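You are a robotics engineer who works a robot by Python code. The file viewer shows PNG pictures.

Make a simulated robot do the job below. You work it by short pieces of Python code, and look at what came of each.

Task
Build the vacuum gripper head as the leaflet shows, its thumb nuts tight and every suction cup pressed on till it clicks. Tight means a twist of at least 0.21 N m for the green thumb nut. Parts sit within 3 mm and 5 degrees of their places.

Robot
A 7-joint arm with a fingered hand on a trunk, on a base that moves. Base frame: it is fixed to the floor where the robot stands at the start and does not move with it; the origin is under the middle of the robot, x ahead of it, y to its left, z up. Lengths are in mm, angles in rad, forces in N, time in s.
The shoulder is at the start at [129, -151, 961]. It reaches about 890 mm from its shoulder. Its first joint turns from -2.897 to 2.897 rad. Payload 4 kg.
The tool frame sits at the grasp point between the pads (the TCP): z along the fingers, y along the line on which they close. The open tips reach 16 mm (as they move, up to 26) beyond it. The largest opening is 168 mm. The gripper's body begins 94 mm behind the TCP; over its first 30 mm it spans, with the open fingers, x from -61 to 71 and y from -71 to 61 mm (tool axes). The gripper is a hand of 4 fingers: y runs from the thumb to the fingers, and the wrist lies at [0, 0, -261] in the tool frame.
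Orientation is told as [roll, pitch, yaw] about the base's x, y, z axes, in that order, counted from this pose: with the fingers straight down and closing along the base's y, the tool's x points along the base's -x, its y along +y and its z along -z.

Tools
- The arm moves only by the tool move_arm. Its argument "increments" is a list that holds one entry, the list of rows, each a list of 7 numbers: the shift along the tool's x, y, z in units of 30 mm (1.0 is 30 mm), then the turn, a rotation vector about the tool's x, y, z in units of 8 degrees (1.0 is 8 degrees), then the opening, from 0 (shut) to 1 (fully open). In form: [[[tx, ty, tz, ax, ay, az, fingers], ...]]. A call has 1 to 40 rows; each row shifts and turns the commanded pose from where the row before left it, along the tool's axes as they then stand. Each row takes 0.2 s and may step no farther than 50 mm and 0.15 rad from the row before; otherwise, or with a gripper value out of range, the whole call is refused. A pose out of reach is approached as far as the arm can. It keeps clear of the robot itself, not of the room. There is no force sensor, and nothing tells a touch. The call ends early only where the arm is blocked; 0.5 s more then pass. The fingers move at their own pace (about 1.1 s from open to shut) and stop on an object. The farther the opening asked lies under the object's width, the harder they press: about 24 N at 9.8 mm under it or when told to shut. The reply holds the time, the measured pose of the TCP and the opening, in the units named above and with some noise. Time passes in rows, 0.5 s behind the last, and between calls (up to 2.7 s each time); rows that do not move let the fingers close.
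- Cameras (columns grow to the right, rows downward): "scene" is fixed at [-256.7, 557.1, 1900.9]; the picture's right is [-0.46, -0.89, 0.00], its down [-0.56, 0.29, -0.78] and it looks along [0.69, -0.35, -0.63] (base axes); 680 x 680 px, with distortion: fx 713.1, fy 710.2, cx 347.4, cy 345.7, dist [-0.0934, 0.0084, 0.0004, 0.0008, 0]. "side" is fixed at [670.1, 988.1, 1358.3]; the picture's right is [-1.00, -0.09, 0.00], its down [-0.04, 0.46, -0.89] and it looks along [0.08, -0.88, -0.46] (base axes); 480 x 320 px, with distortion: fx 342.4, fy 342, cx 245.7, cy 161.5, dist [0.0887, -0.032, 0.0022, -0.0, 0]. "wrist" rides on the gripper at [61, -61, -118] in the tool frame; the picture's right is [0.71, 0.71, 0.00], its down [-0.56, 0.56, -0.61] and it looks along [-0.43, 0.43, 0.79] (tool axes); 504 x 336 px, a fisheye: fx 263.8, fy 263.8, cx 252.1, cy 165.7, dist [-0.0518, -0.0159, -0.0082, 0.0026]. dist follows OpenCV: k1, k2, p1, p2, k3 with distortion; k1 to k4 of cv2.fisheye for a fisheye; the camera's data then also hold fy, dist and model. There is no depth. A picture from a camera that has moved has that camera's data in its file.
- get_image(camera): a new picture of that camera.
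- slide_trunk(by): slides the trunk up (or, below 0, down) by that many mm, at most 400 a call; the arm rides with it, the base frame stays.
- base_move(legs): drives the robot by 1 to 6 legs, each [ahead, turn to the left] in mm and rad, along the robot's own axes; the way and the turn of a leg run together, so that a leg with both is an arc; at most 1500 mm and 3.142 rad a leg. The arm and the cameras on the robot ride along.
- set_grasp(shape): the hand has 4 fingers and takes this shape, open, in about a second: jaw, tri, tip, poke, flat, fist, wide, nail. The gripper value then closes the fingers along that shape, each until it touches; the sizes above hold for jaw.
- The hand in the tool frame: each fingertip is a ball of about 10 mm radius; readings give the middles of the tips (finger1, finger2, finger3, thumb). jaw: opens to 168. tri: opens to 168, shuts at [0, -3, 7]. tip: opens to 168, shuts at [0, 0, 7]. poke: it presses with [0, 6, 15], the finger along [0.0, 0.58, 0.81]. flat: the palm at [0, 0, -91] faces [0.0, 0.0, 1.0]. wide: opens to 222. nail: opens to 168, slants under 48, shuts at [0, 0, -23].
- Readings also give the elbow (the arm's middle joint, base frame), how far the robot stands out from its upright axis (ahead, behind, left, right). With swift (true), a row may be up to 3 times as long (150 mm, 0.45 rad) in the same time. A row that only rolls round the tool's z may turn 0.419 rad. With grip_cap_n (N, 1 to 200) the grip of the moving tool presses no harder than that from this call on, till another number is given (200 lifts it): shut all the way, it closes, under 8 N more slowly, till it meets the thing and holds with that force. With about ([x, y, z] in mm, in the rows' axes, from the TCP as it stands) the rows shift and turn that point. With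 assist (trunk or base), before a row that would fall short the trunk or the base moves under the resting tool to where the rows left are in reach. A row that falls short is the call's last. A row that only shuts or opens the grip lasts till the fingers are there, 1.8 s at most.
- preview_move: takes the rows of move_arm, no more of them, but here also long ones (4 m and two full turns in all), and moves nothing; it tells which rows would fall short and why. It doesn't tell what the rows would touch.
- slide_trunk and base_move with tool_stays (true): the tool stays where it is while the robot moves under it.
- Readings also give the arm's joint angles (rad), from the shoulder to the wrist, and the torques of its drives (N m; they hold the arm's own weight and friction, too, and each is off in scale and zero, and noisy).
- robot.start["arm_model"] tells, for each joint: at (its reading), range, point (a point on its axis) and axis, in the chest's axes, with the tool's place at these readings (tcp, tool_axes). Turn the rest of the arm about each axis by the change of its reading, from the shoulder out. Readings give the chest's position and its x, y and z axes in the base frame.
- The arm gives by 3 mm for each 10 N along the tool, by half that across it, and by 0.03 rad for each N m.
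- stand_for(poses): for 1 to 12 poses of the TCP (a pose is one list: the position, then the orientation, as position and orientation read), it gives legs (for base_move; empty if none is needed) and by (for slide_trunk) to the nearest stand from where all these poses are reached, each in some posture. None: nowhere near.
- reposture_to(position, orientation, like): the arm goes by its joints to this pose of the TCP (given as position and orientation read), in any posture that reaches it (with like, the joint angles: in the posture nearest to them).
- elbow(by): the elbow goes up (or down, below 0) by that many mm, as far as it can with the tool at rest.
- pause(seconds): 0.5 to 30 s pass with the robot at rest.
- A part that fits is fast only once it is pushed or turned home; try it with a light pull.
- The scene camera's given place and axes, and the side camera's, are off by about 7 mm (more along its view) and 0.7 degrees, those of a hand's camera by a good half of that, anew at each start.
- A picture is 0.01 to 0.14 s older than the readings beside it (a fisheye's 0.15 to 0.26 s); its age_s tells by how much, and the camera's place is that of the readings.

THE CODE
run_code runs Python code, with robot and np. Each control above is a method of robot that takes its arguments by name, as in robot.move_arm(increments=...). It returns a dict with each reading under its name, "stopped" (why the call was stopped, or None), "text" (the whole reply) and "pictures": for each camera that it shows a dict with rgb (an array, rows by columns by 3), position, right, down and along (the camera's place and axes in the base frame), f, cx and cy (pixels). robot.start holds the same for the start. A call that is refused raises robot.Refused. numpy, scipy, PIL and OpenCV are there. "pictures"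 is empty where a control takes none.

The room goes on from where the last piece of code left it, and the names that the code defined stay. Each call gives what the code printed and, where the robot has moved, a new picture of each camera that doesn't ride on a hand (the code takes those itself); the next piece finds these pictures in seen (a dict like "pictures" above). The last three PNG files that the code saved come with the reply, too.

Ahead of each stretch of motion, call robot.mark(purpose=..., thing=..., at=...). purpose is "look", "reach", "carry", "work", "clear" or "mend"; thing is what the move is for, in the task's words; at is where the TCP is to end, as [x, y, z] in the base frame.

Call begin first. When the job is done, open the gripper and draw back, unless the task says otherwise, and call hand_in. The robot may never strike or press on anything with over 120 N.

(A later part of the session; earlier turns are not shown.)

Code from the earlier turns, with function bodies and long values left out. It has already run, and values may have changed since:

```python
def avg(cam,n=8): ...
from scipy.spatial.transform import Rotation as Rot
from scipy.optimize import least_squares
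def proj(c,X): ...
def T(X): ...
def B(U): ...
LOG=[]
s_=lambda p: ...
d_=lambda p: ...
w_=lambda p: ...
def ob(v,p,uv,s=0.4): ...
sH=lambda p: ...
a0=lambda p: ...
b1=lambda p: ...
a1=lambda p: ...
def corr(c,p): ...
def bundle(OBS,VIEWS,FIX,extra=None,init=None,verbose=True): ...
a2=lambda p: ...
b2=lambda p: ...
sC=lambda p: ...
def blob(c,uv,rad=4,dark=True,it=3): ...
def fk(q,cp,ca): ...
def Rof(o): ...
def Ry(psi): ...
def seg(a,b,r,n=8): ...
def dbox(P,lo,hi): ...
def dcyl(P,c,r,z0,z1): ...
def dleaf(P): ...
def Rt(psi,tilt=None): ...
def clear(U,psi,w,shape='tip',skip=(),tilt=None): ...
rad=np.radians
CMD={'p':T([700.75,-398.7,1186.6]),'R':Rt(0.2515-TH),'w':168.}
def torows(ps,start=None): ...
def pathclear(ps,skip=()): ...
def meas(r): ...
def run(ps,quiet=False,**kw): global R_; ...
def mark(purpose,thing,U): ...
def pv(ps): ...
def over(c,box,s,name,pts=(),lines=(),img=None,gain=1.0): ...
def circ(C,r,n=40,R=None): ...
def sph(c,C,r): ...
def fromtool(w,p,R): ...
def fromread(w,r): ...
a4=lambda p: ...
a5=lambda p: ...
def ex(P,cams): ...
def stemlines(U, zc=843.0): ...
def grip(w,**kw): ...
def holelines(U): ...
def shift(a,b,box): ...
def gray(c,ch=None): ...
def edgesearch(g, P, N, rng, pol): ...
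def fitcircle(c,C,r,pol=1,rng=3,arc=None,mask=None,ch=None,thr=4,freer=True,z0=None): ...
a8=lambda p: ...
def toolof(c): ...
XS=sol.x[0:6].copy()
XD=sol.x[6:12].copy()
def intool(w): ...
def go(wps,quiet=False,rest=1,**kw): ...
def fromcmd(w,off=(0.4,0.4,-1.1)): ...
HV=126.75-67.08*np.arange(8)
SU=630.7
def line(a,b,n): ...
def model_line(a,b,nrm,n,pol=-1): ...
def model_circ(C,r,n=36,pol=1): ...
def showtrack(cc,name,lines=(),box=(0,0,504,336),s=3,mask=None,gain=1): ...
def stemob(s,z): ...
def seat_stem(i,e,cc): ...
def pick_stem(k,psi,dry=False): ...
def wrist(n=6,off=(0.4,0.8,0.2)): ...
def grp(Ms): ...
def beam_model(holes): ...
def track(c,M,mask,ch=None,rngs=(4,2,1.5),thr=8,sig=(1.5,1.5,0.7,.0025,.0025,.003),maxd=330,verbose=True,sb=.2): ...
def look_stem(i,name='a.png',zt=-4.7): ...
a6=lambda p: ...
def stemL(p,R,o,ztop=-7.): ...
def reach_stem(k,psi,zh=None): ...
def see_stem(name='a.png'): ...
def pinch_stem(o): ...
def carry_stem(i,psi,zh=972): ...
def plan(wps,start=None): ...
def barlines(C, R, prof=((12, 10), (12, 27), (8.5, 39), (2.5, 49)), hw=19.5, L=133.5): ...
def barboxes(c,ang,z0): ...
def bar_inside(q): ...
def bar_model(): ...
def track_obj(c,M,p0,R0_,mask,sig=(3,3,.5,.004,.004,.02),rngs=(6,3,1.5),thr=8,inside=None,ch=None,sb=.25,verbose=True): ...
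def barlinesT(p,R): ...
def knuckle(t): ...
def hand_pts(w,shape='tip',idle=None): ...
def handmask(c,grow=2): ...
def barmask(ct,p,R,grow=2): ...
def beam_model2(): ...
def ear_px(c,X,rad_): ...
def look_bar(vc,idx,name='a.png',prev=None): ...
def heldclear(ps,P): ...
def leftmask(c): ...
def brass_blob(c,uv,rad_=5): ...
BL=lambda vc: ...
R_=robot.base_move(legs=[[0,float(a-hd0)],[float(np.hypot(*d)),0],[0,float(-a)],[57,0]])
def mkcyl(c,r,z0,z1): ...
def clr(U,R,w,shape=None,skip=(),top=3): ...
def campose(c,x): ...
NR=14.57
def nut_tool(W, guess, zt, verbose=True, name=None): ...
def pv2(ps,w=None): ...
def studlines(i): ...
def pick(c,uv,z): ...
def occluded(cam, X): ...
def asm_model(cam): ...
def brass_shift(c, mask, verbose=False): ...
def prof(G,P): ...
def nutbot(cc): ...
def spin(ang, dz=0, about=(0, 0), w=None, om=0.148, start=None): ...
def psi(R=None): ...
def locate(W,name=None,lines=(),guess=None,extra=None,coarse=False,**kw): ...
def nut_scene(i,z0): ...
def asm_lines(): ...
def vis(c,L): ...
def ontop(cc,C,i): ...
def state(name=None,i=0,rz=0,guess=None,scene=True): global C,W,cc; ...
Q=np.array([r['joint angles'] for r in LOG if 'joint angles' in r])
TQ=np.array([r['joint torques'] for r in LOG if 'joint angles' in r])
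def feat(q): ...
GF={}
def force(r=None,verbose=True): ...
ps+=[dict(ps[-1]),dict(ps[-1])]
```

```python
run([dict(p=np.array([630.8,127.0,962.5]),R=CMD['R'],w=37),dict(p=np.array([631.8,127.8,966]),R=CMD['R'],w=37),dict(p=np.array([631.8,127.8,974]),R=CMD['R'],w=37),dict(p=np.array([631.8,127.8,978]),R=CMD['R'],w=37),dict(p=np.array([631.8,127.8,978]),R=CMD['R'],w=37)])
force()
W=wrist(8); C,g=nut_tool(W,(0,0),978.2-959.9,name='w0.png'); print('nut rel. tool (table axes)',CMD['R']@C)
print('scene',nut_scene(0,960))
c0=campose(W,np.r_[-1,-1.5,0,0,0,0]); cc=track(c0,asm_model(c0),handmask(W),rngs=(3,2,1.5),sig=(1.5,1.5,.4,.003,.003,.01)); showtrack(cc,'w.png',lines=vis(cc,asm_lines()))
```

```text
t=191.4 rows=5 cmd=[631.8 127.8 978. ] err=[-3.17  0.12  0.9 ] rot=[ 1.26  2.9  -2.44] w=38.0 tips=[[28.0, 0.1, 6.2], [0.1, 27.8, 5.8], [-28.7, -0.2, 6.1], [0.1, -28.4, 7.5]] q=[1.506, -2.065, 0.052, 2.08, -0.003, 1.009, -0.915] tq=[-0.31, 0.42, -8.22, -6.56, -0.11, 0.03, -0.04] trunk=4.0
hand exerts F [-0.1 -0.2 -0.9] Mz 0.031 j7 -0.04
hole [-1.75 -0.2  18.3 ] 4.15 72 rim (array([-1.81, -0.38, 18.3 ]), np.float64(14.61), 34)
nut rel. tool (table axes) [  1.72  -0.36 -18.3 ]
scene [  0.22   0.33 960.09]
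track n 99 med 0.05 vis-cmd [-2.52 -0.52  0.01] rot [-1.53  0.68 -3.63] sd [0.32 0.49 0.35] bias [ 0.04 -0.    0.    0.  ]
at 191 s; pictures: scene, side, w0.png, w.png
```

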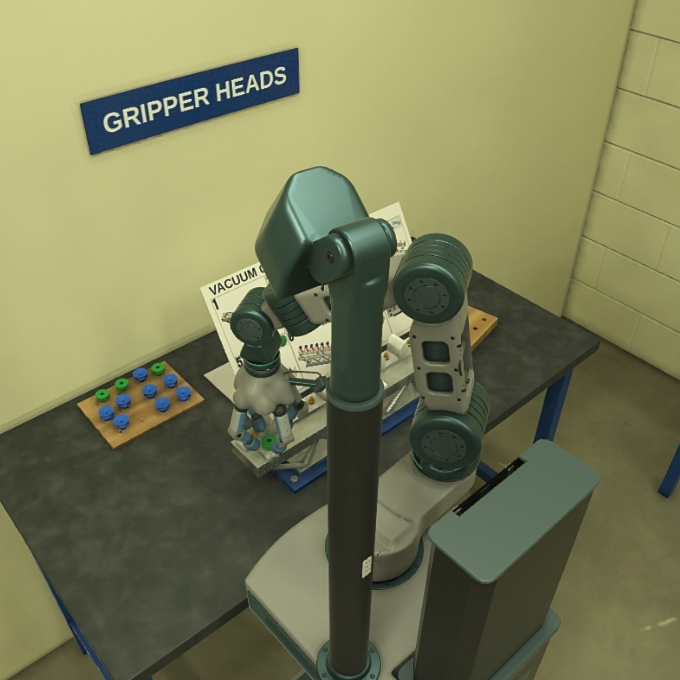

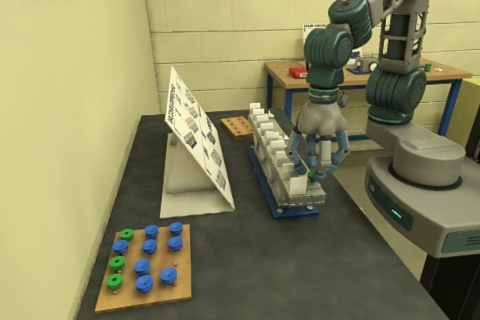

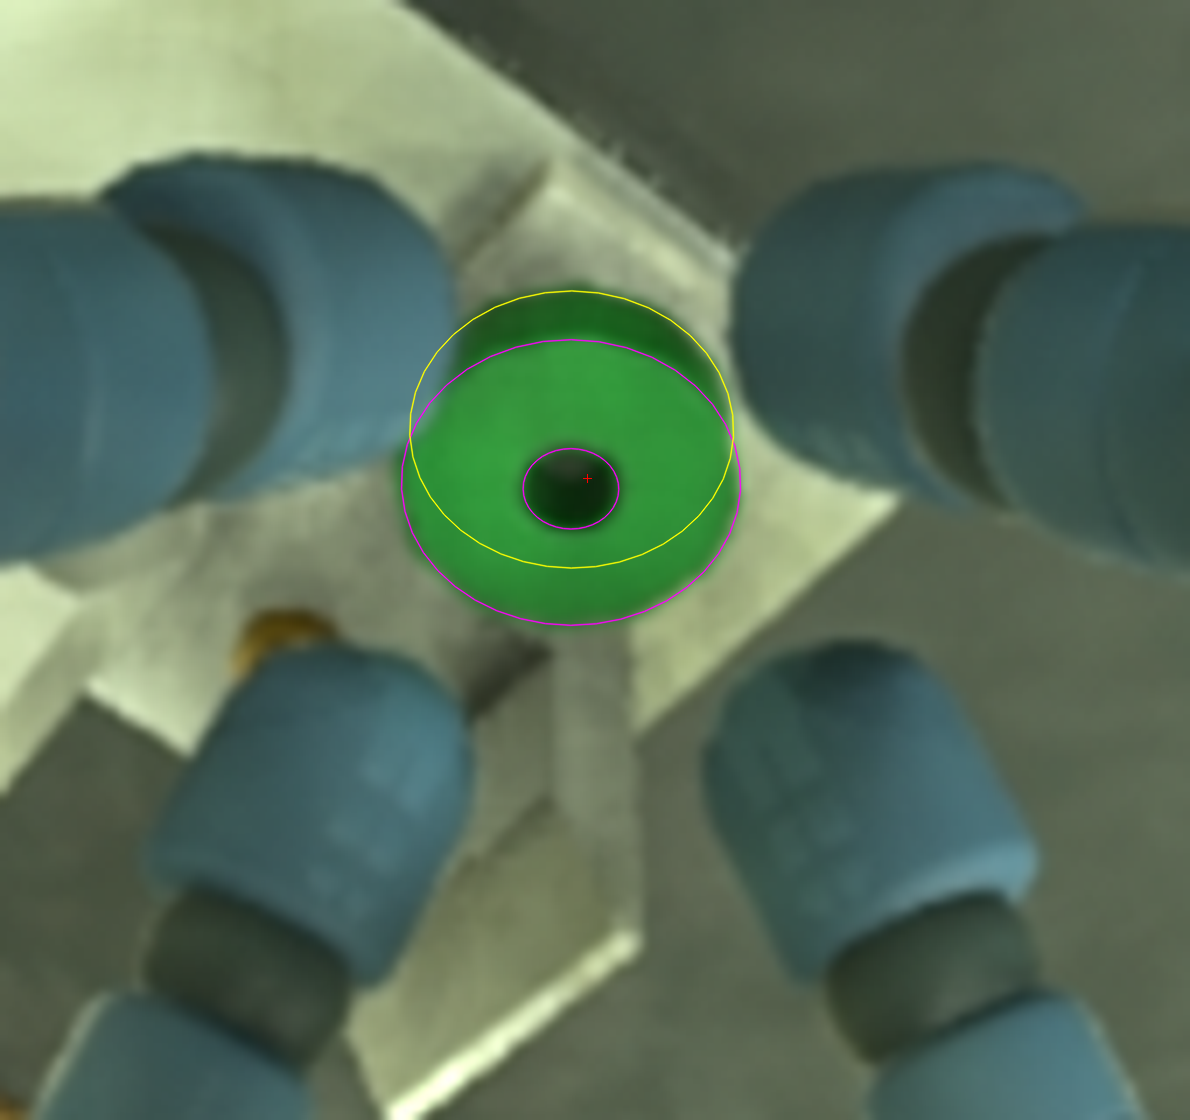

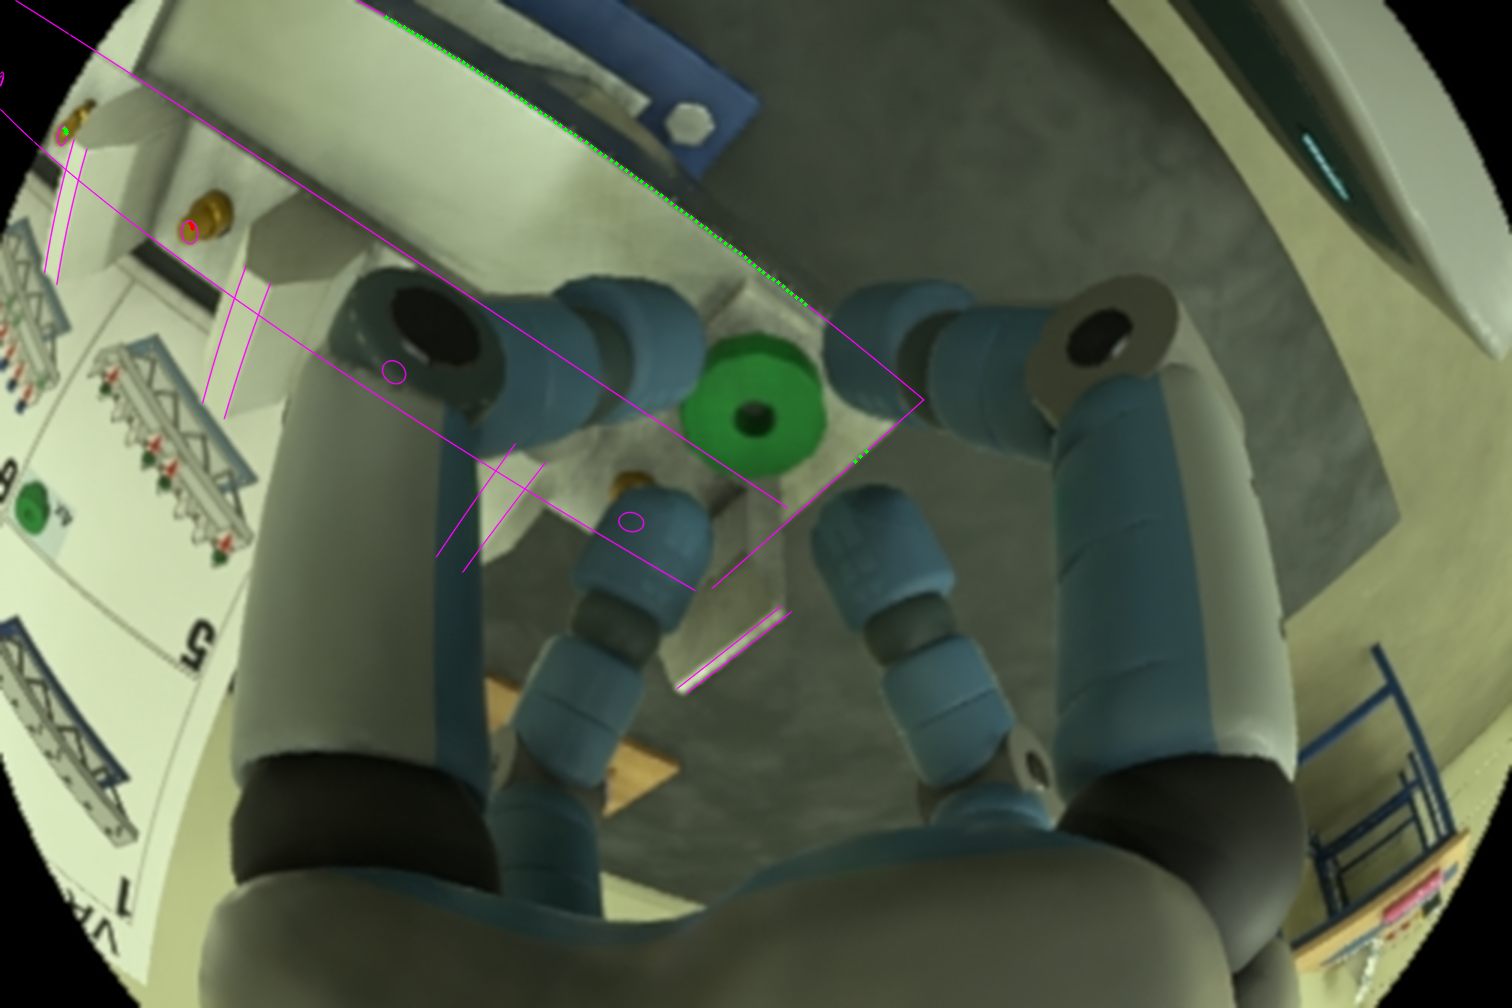

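```python
def roll(ang,om=.40,w=None,start=None):
    # pure rolls about the tool's z (clockwise from above if ang>0), eased at both ends
    s=start or CMD; A=abs(ang)
    if A<1e-6: return []
    n=max(1,int(np.ceil(A/om-1e-6)))
    if n>=3:
        n=int(np.ceil(A/om+0.9)); wts=np.ones(n); wts[0]=wts[-1]=.55
    else: wts=np.ones(n)
    cs=np.cumsum(wts)/wts.sum()*ang
    return [dict(p=s['p'].copy(),R=s['R']@Rot.from_rotvec([0,0,a]).as_matrix(),w=s['w'] if w is None else w) for a in cs]
def at(ps,**k):
    q=dict(ps[-1] if ps else CMD); q['p']=np.array(q['p'],float)
    if 'z' in k: q['p'][2]=k['z']
    if 'xy' in k: q['p'][:2]=k['xy']
    if 'w' in k: q['w']=k['w']
    ps.append(q); return ps
mark('work','green thumb nut',[SU,HV[0],970])
ps=at([],z=982,xy=(632.6,127.4)); ps+=roll(-1.88,w=7,start=ps[-1]); at(ps,z=976); at(ps,z=971); at(ps); at(ps)
print(robot.preview_move(increments=[torows(ps)])['text'][:200])
run(ps,grip_cap_n=30); force(); print(psi())
W=wrist(8); over(W,(170,70,340,230),7,'w0.png',gain=1.3)
c0=campose(W,np.r_[-1,-1.5,0,0,0,0]); cc=track(c0,asm_model(c0),handmask(W),rngs=(3,2,1.5),sig=(1.5,1.5,1.5,.003,.003,.01)); showtrack(cc,'w.png',lines=vis(cc,asm_lines())); print(cc['U']-[SU,HV[0],0])
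```

```text
every row is in reach
fingertips at the last pose, as now bent (base frame): [[590.0, 256.0, 965.0], [552.0, 268.0, 965.0], [565.0, 306.0, 965.0], [602.0, 294.0, 964.0]]
t=193.6 rows=11 cmd=[632.6 127.4 971. ] err=[-3.21 -0.92  7.1 ] rot=[-1.08 -4.34 -2.43] w=7.6 tips=[[12.9, -0.1, 6.3], [-0.4, 14.3, 7.1], [-12.7, -0.7, 5.5], [0.1, -13.2, 6.5]] q=[1.234, -1.852, -0.094, 2.246, 0.003, 0.988, -2.74] tq=[-0.87, 0.01, -1.54, -1.95, -0.09, -0.41, 0.0] trunk=4.0
hand exerts F [  1.1   1.  -19.8] Mz -0.01 j7 0.0
102.71606548459476
track n 140 med 0.06 vis-cmd [-0.44 -1.07  5.42] rot [-3.7   0.94 -2.89] sd [0.16 0.13 0.55] bias [-0.29 -0.19  0.    0.  ]
[  1.46  -0.42 976.42]
at 194 s; pictures: scene, side, w0.png, w.png
```

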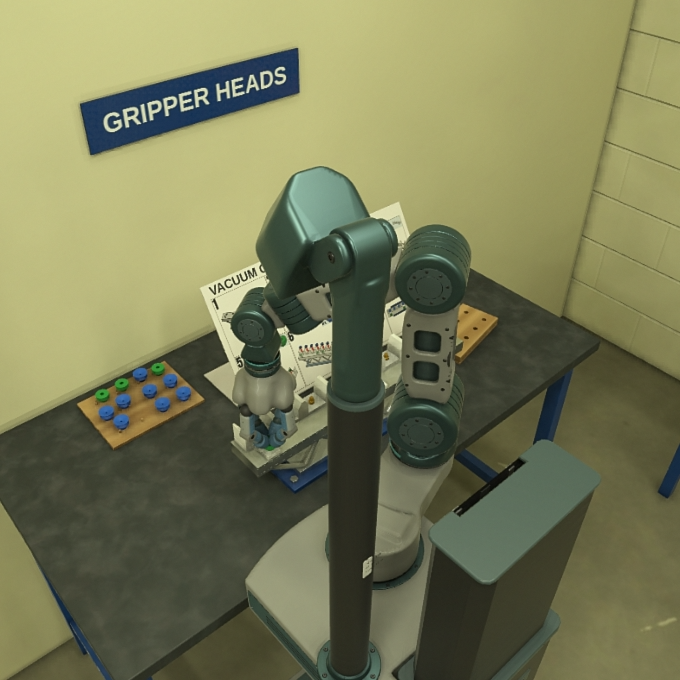

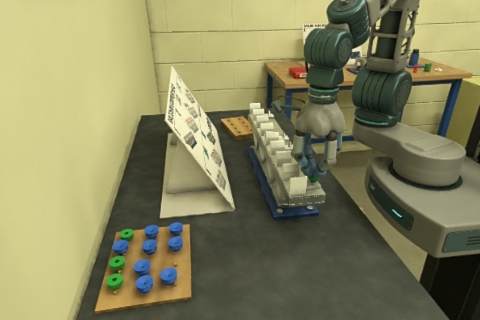

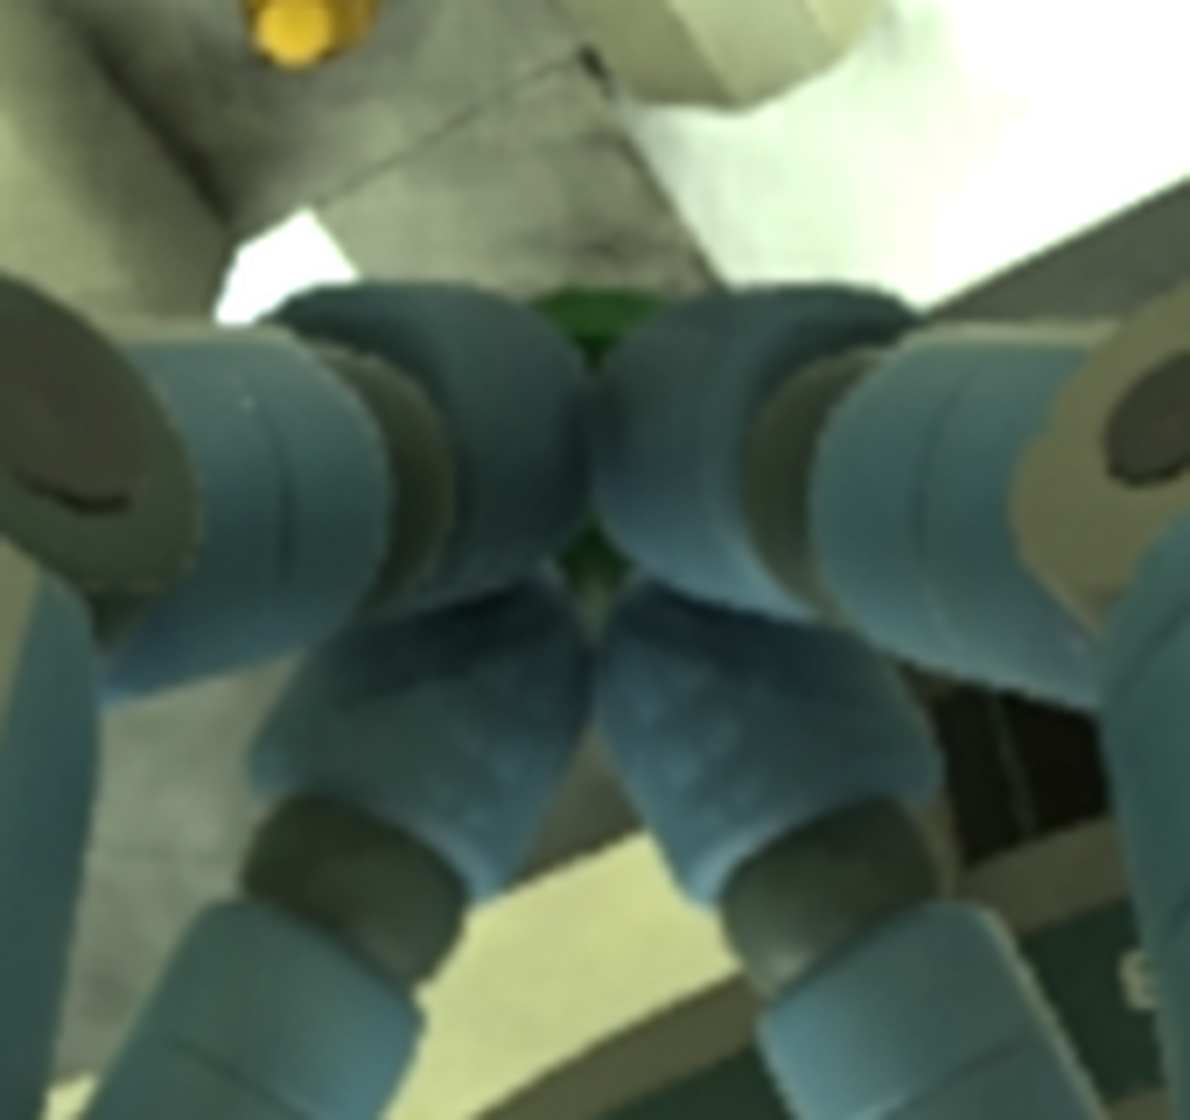

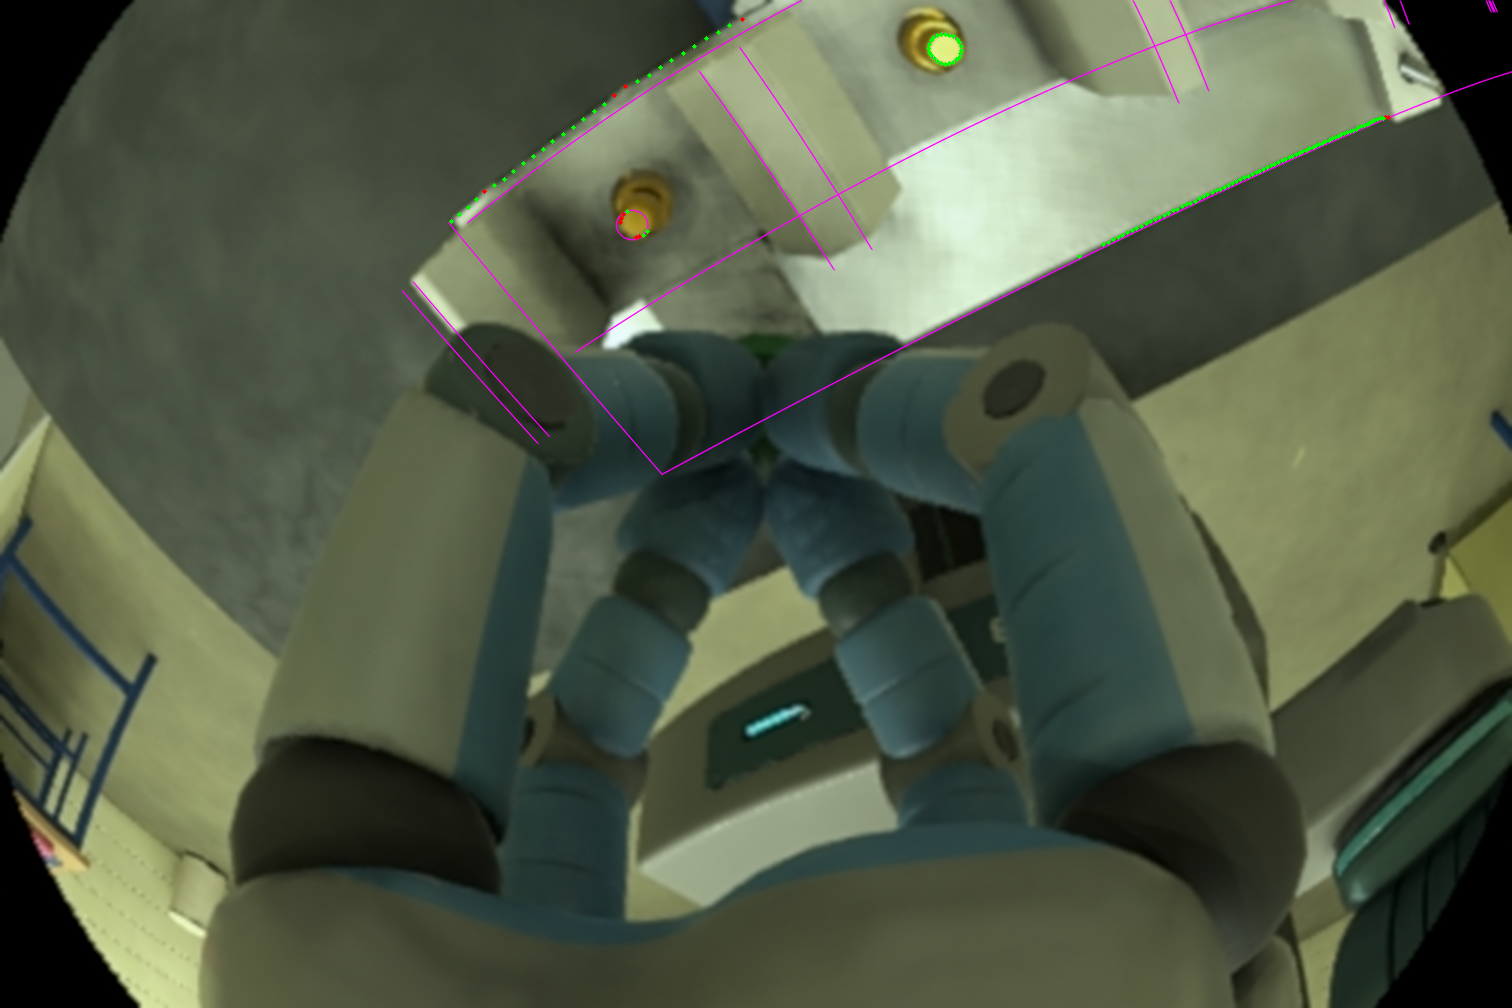

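```python
ps=roll(5.55); at(ps); at(ps)
print(robot.preview_move(increments=[torows(ps)])['text'][:200])
run(ps); force(); print(psi(),R_["joints allow a turn about the tool's z of"])
W=wrist(8)
c0=campose(W,np.r_[-1,-1.5,4,0,0,0]); cc=track(c0,asm_model(c0),handmask(W),rngs=(4,2,1.5),sig=(1.5,1.5,1.5,.003,.003,.01)); showtrack(cc,'w.png',lines=vis(cc,asm_lines())); print(cc['U']-[SU,HV[0],0])
S=corr(avg('scene',12),XS); D=corr(avg('side',12),XD)
ln=[circ(B([SU,HV[0],z]),NR) for z in (960,949.7)]
over(S,(245,420,295,465),20,'s.png',lines=ln,gain=1.3)
over(D,(295,150,340,195),22,'d.png',lines=ln,gain=1.3)
```

```text
every row is in reach
fingertips at the last pose, as now bent (base frame): [[589.0, 276.0, 965.0], [572.0, 268.0, 964.0], [565.0, 285.0, 965.0], [582.0, 293.0, 964.0]]
t=197.5 rows=17 cmd=[632.6 127.4 971. ] err=[-2.53 -0.68  6.4 ] rot=[-4.76 -1.52 -4.62] w=6.1 tips=[[13.6, 0.4, 7.4], [-0.4, 13.3, 6.7], [-13.4, -0.1, 7.0], [-0.1, -11.6, 7.2]] q=[1.553, -2.105, 0.086, 2.049, 0.01, 1.009, 2.737] tq=[-1.47, -1.43, -4.22, -2.81, -0.75, -0.9, -0.03] trunk=4.0
hand exerts F [  1.    4.4 -17.7] Mz 0.019 j7 -0.03
144.7244891869879 [0.349, -5.76]
track n 208 med 0.07 vis-cmd [-0.44 -0.28  5.7 ] rot [-3.11  0.55 -3.05] sd [0.23 0.25 0.51] bias [-0.1  -0.01 -0.03  0.  ]
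[  1.46   0.37 976.7 ]
at 198 s; pictures: scene, side, w.png, s.png, d.png
```

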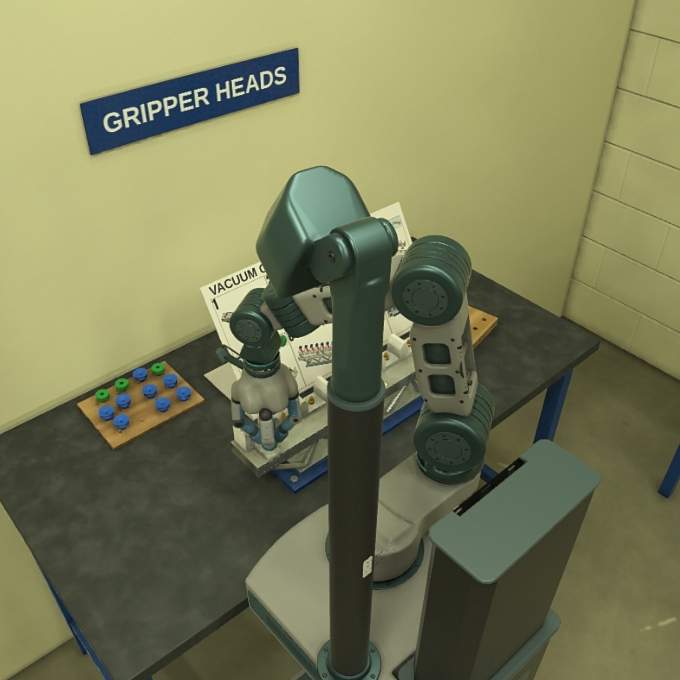

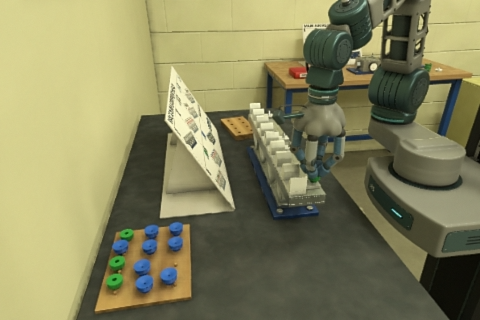

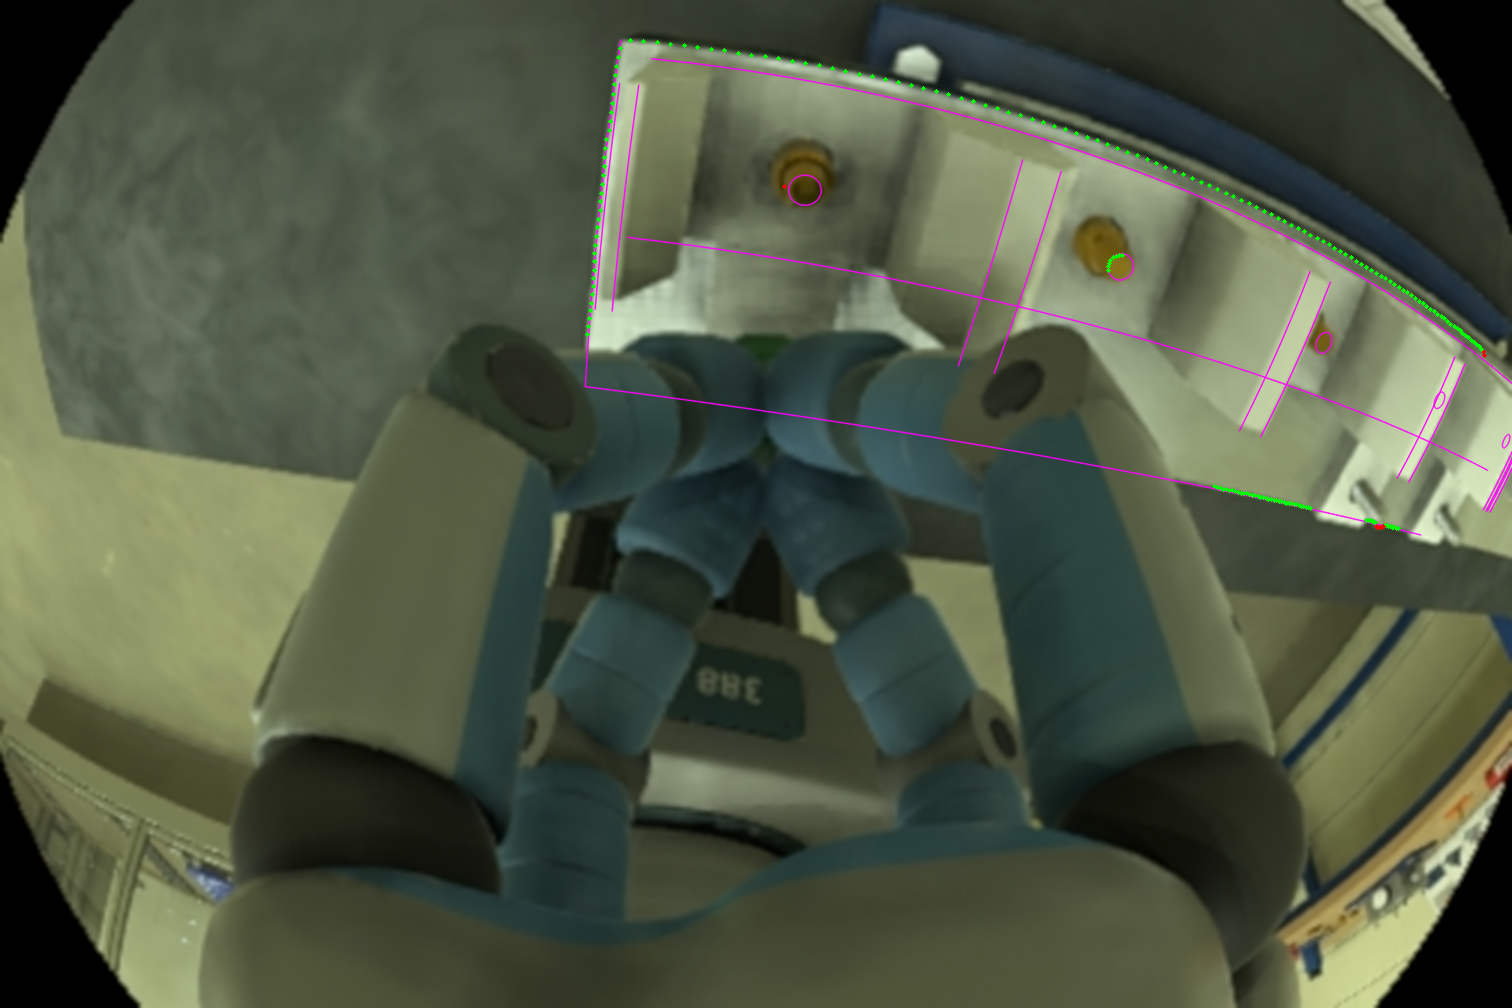

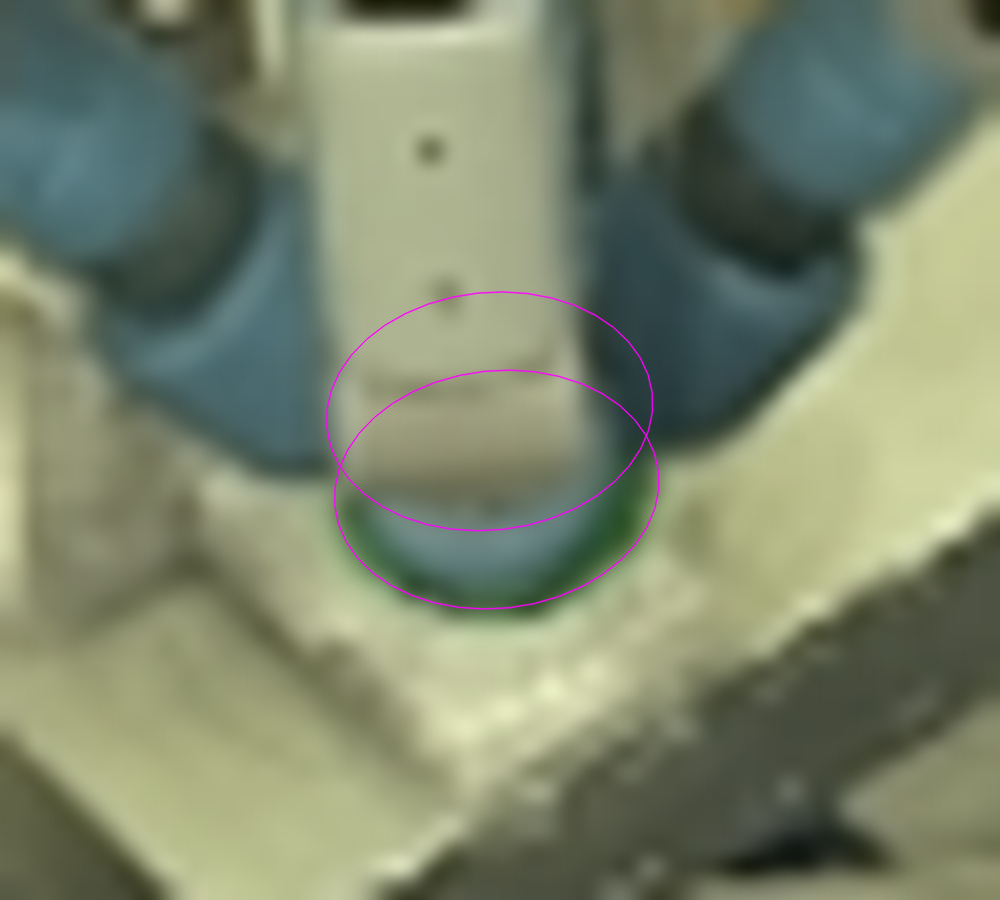

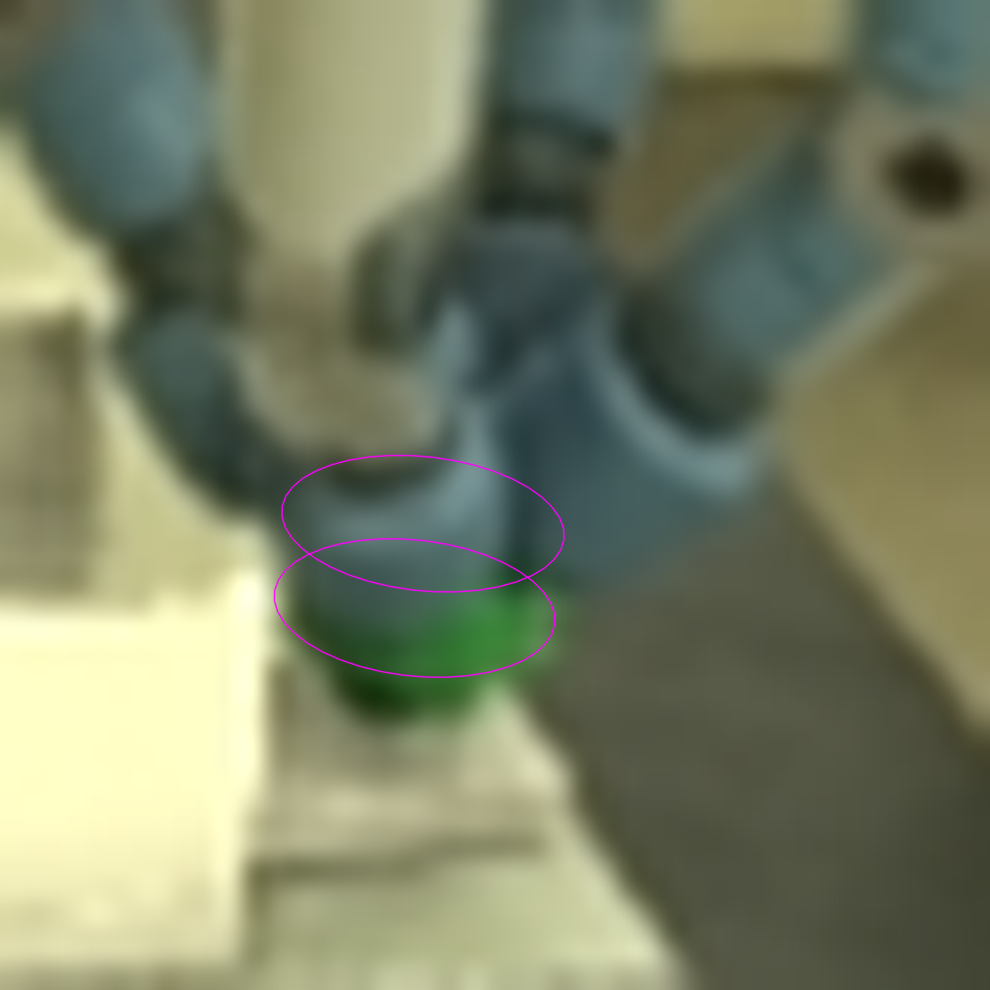

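```python
S_prev=S
ps=at([],z=980,xy=(632.0,127.4)); ps+=roll(-5.55,w=30,start=ps[-1]); at(ps); at(ps)
run(ps); force(); print(psi())
print('scene',nut_scene(0,959.5))
W=wrist(8); C,g=nut_tool(W,(0,0),980.2-959.5,name='w0.png')
c0=campose(W,np.r_[-.5,-1.5,0,0,0,0]); cc=track(c0,asm_model(c0),handmask(W),rngs=(4,2,1.5),sig=(1.5,1.5,.5,.003,.003,.01)); print(cc['U']-[SU,HV[0],0],ontop(cc,C,0))
S=corr(avg('scene',12),XS); D=corr(avg('side',12),XD)
over(S,(245,420,295,465),20,'s.png',lines=ln,gain=1.3)
over(D,(295,150,340,195),22,'d.png',lines=ln,gain=1.3)
```

```text
t=201.2 rows=18 cmd=[632.  127.4 980. ] err=[-2.52  1.43  0.3 ] rot=[ 0.22 -0.98 -1.43] w=30.2 tips=[[25.1, -0.4, 6.3], [0.1, 24.4, 6.4], [-23.8, -0.4, 5.7], [0.0, -25.2, 7.4]] q=[1.026, -1.67, -0.227, 2.368, 0.0, 1.0, -2.714] tq=[0.19, -0.37, -5.37, -6.18, 0.09, -0.01, 0.03] trunk=4.0
hand exerts F [ 0.1 -0.5  0.3] Mz -0.04 j7 0.03
102.71606548459476
scene [  0.25   0.38 959.41]
hole [ 0.45  0.67 20.7 ] 4.35 52 rim (array([ 0.44,  1.04, 20.7 ]), np.float64(14.37), 26)
track n 163 med 0.04 vis-cmd [-0.02 -0.43  0.05] rot [-2.85  0.79 -4.23] sd [0.16 0.12 0.36] bias [-0.03  0.04 -0.    0.  ]
[  1.28   0.22 980.05] [  0.     0.   958.03]
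at 201 s; pictures: scene, side, w0.png, s.png, d.png
```

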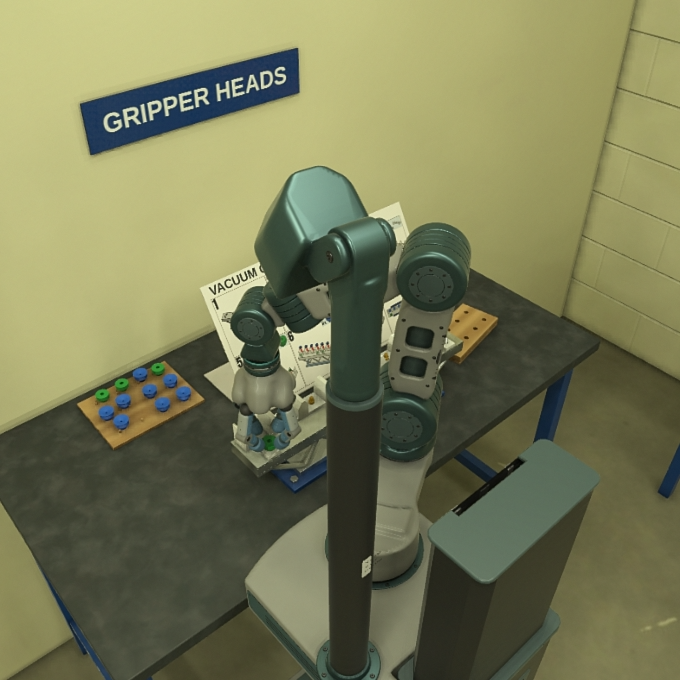

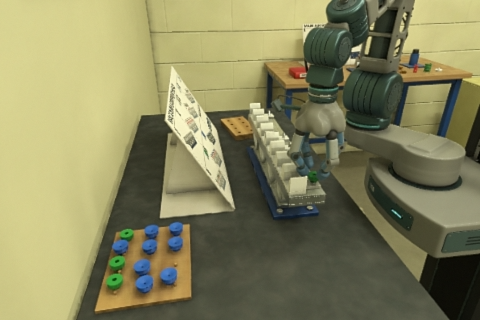

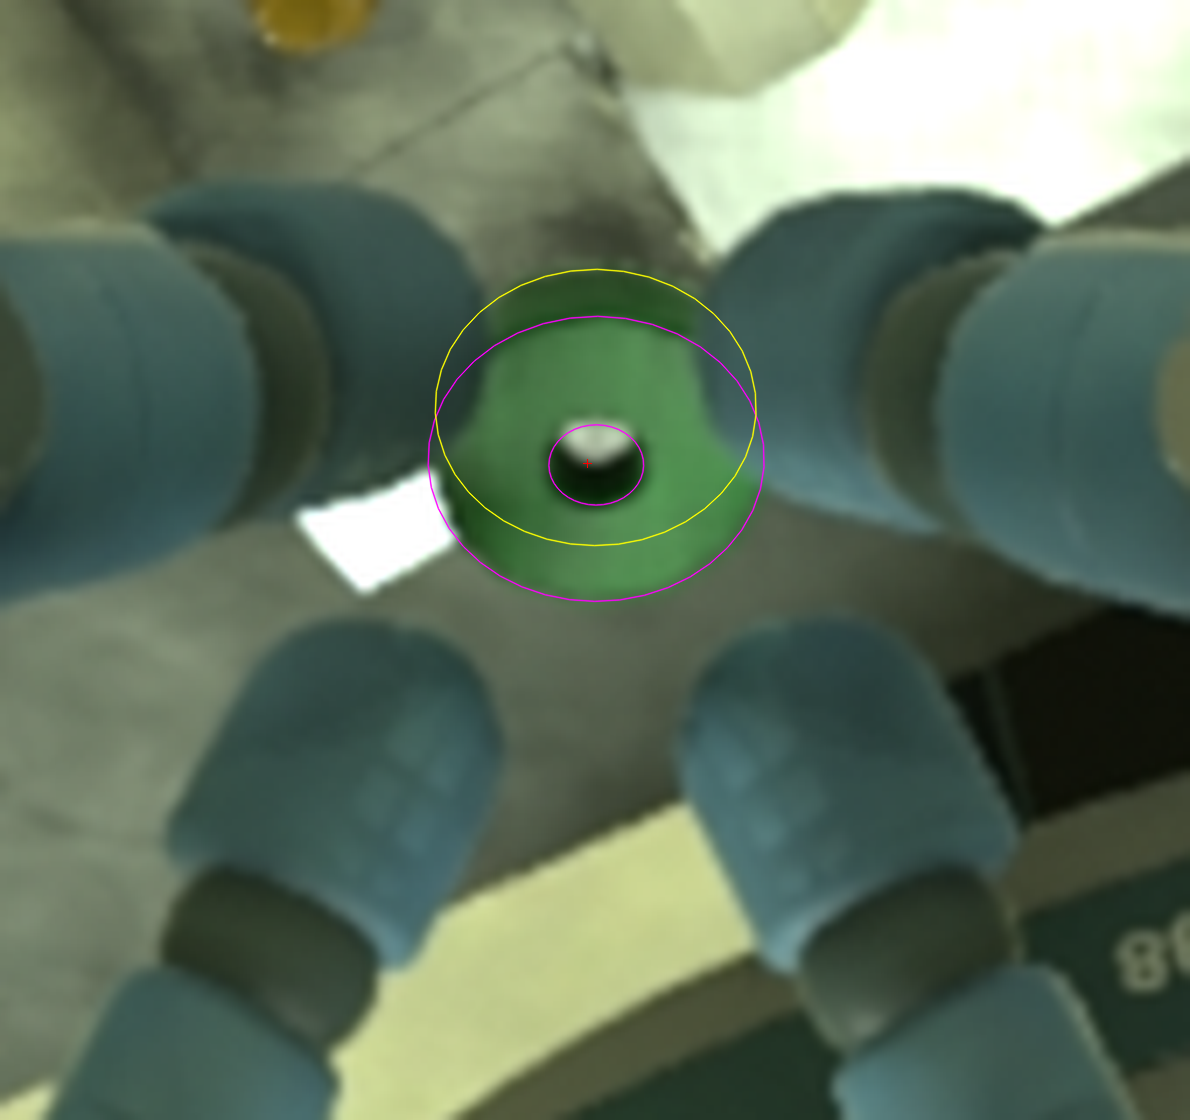

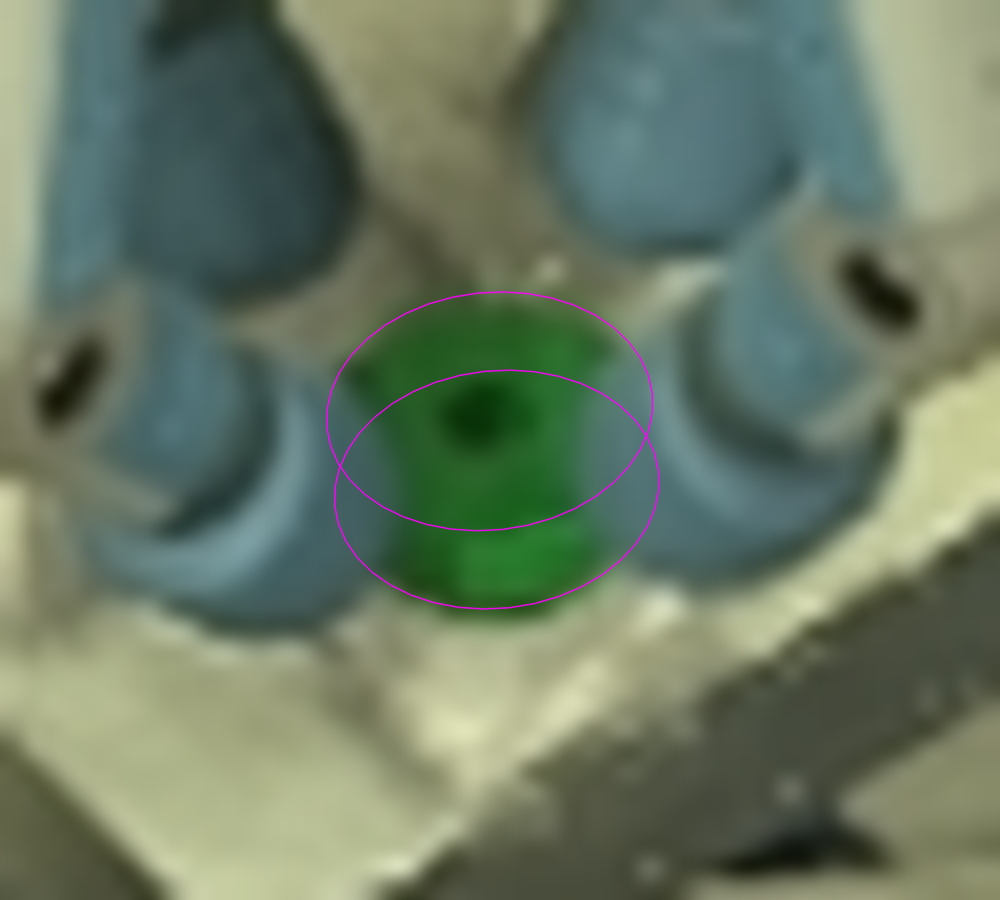

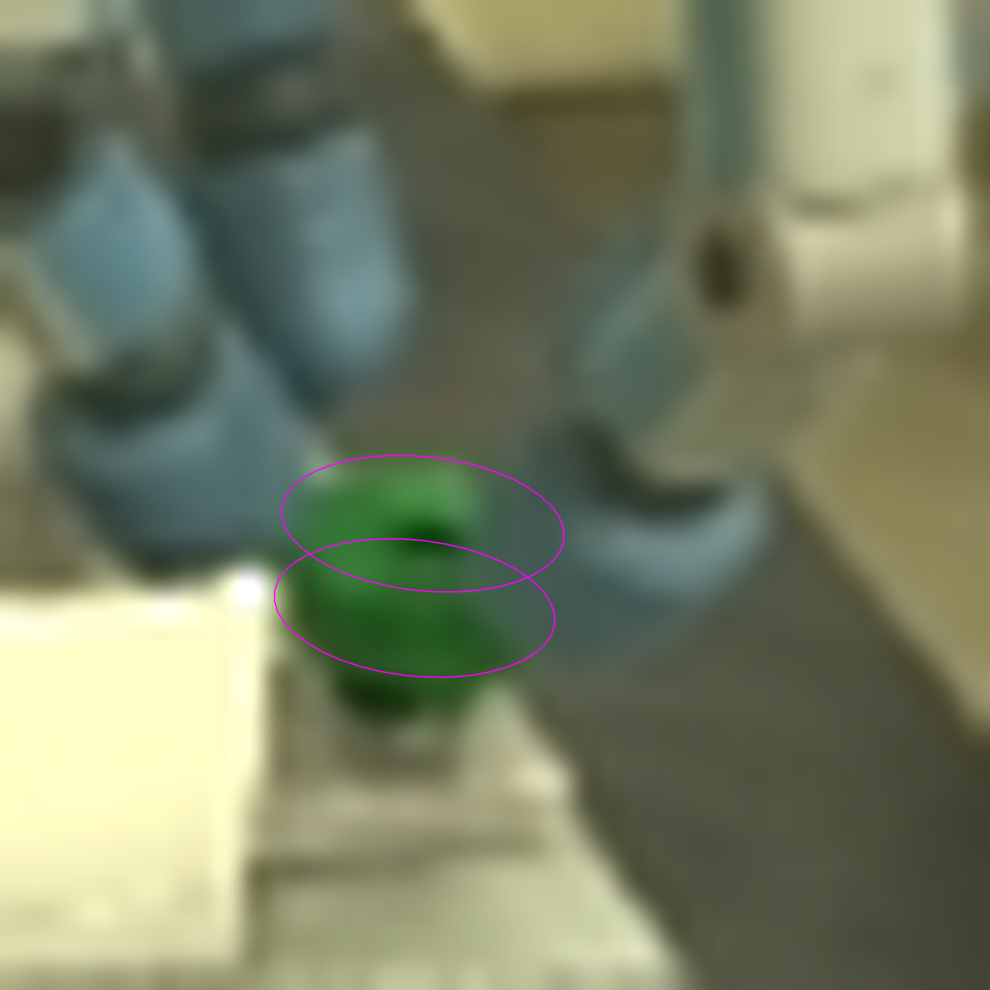

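```python
ct=intool(W['raw']); uvh=proj(ct,C)[0]; G=W['f64']
ys=np.arange(104,160,1.)
pr=np.mean([prof(G,np.c_[np.full(len(ys),uvh[0]+d),ys]) for d in(-1,0,1)],0)
print(uvh); print(' '.join(f"{int(y)}:{p[0]:.0f},{p[1]:.0f},{p[2]:.0f}" for y,p in zip(ys,pr)))
for z in (957,958,959,960):
    print(z,[ (np.round(proj(cc,circ(B([SU+.2,HV[0],z-dz]),r,200))[:,1].min(),2),np.round(proj(cc,circ(B([SU+.2,HV[0],z-dz]),r,200))[:,1].max(),2)) for r,dz in((NR,0),(4.15,0),(NR,10))])
for z in (951,952,953):
    print('stud',z,[np.round(proj(cc,circ(B([SU+.2,HV[0],z-dz]),r,200))[:,1].max(),2) for r,dz in((2.4,0),(3,0),(3.9,1),(3.9,1.5))])
over(cc,(235,115,275,155),28,'w.png',lines=[circ(B([SU+.2,HV[0],952]),2.4),circ(B([SU+.2,HV[0],951]),3.9),circ(B([SU+.2,HV[0],958.5]),4.15)])
over(S,(256,430,284,456),40,'s.png',lines=[circ(B([SU+.2,HV[0]+.3,z]),r) for z,r in((959.4,NR),(959.4,4.15),(949.1,NR))],gain=1.5)
```

```text
[254.68 136.  ]
104:49,54,42 105:50,56,43 106:53,60,44 107:57,69,49 108:50,67,43 109:37,58,32 110:34,57,30 111:35,59,31 112:34,59,30 113:29,58,27 114:26,59,25 115:38,75,37 116:51,89,50 117:58,97,57 118:59,98,58 119:60,99,59 120:61,101,60 121:62,101,60 122:62,101,60 123:61,100,60 124:61,100,60 125:61,100,60 126:61,100,60 127:61,99,60 128:61,97,59 129:72,102,68 130:106,129,100 131:131,147,123 132:136,149,128 133:135,146,126 134:120,131,113 135:89,98,83 136:40,49,37 137:9,19,7 138:7,18,6 139:7,21,6 140:7,26,7 141:12,38,12 142:32,64,32 143:57,93,57 144:64,102,63 145:64,102,62 146:62,101,61 147:63,102,62 148:64,103,62 149:64,103,63 150:64,104,63 151:64,105,62 152:63,105,62 153:62,103,60 154:58,97,57 155:59,90,57 156:64,84,59 157:66,79,61 158:68,78,62 159:70,78,63
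957 [(np.float64(113.85), np.float64(154.1)), (np.float64(129.08), np.float64(140.55)), (np.float64(106.6), np.float64(145.47))]
958 [(np.float64(114.62), np.float64(155.01)), (np.float64(129.91), np.float64(141.42)), (np.float64(107.29), np.float64(146.3))]
959 [(np.float64(115.4), np.float64(155.93)), (np.float64(130.75), np.float64(142.3)), (np.float64(107.98), np.float64(147.13))]
960 [(np.float64(116.19), np.float64(156.85)), (np.float64(131.61), np.float64(143.19)), (np.float64(108.69), np.float64(147.97))]
stud 951 [np.float64(133.17), np.float64(133.97), np.float64(134.35), np.float64(133.95)]
stud 952 [np.float64(133.98), np.float64(134.79), np.float64(135.16), np.float64(134.76)]
stud 953 [np.float64(134.81), np.float64(135.61), np.float64(135.98), np.float64(135.57)]
at 201 s; pictures: w.png, s.png
```

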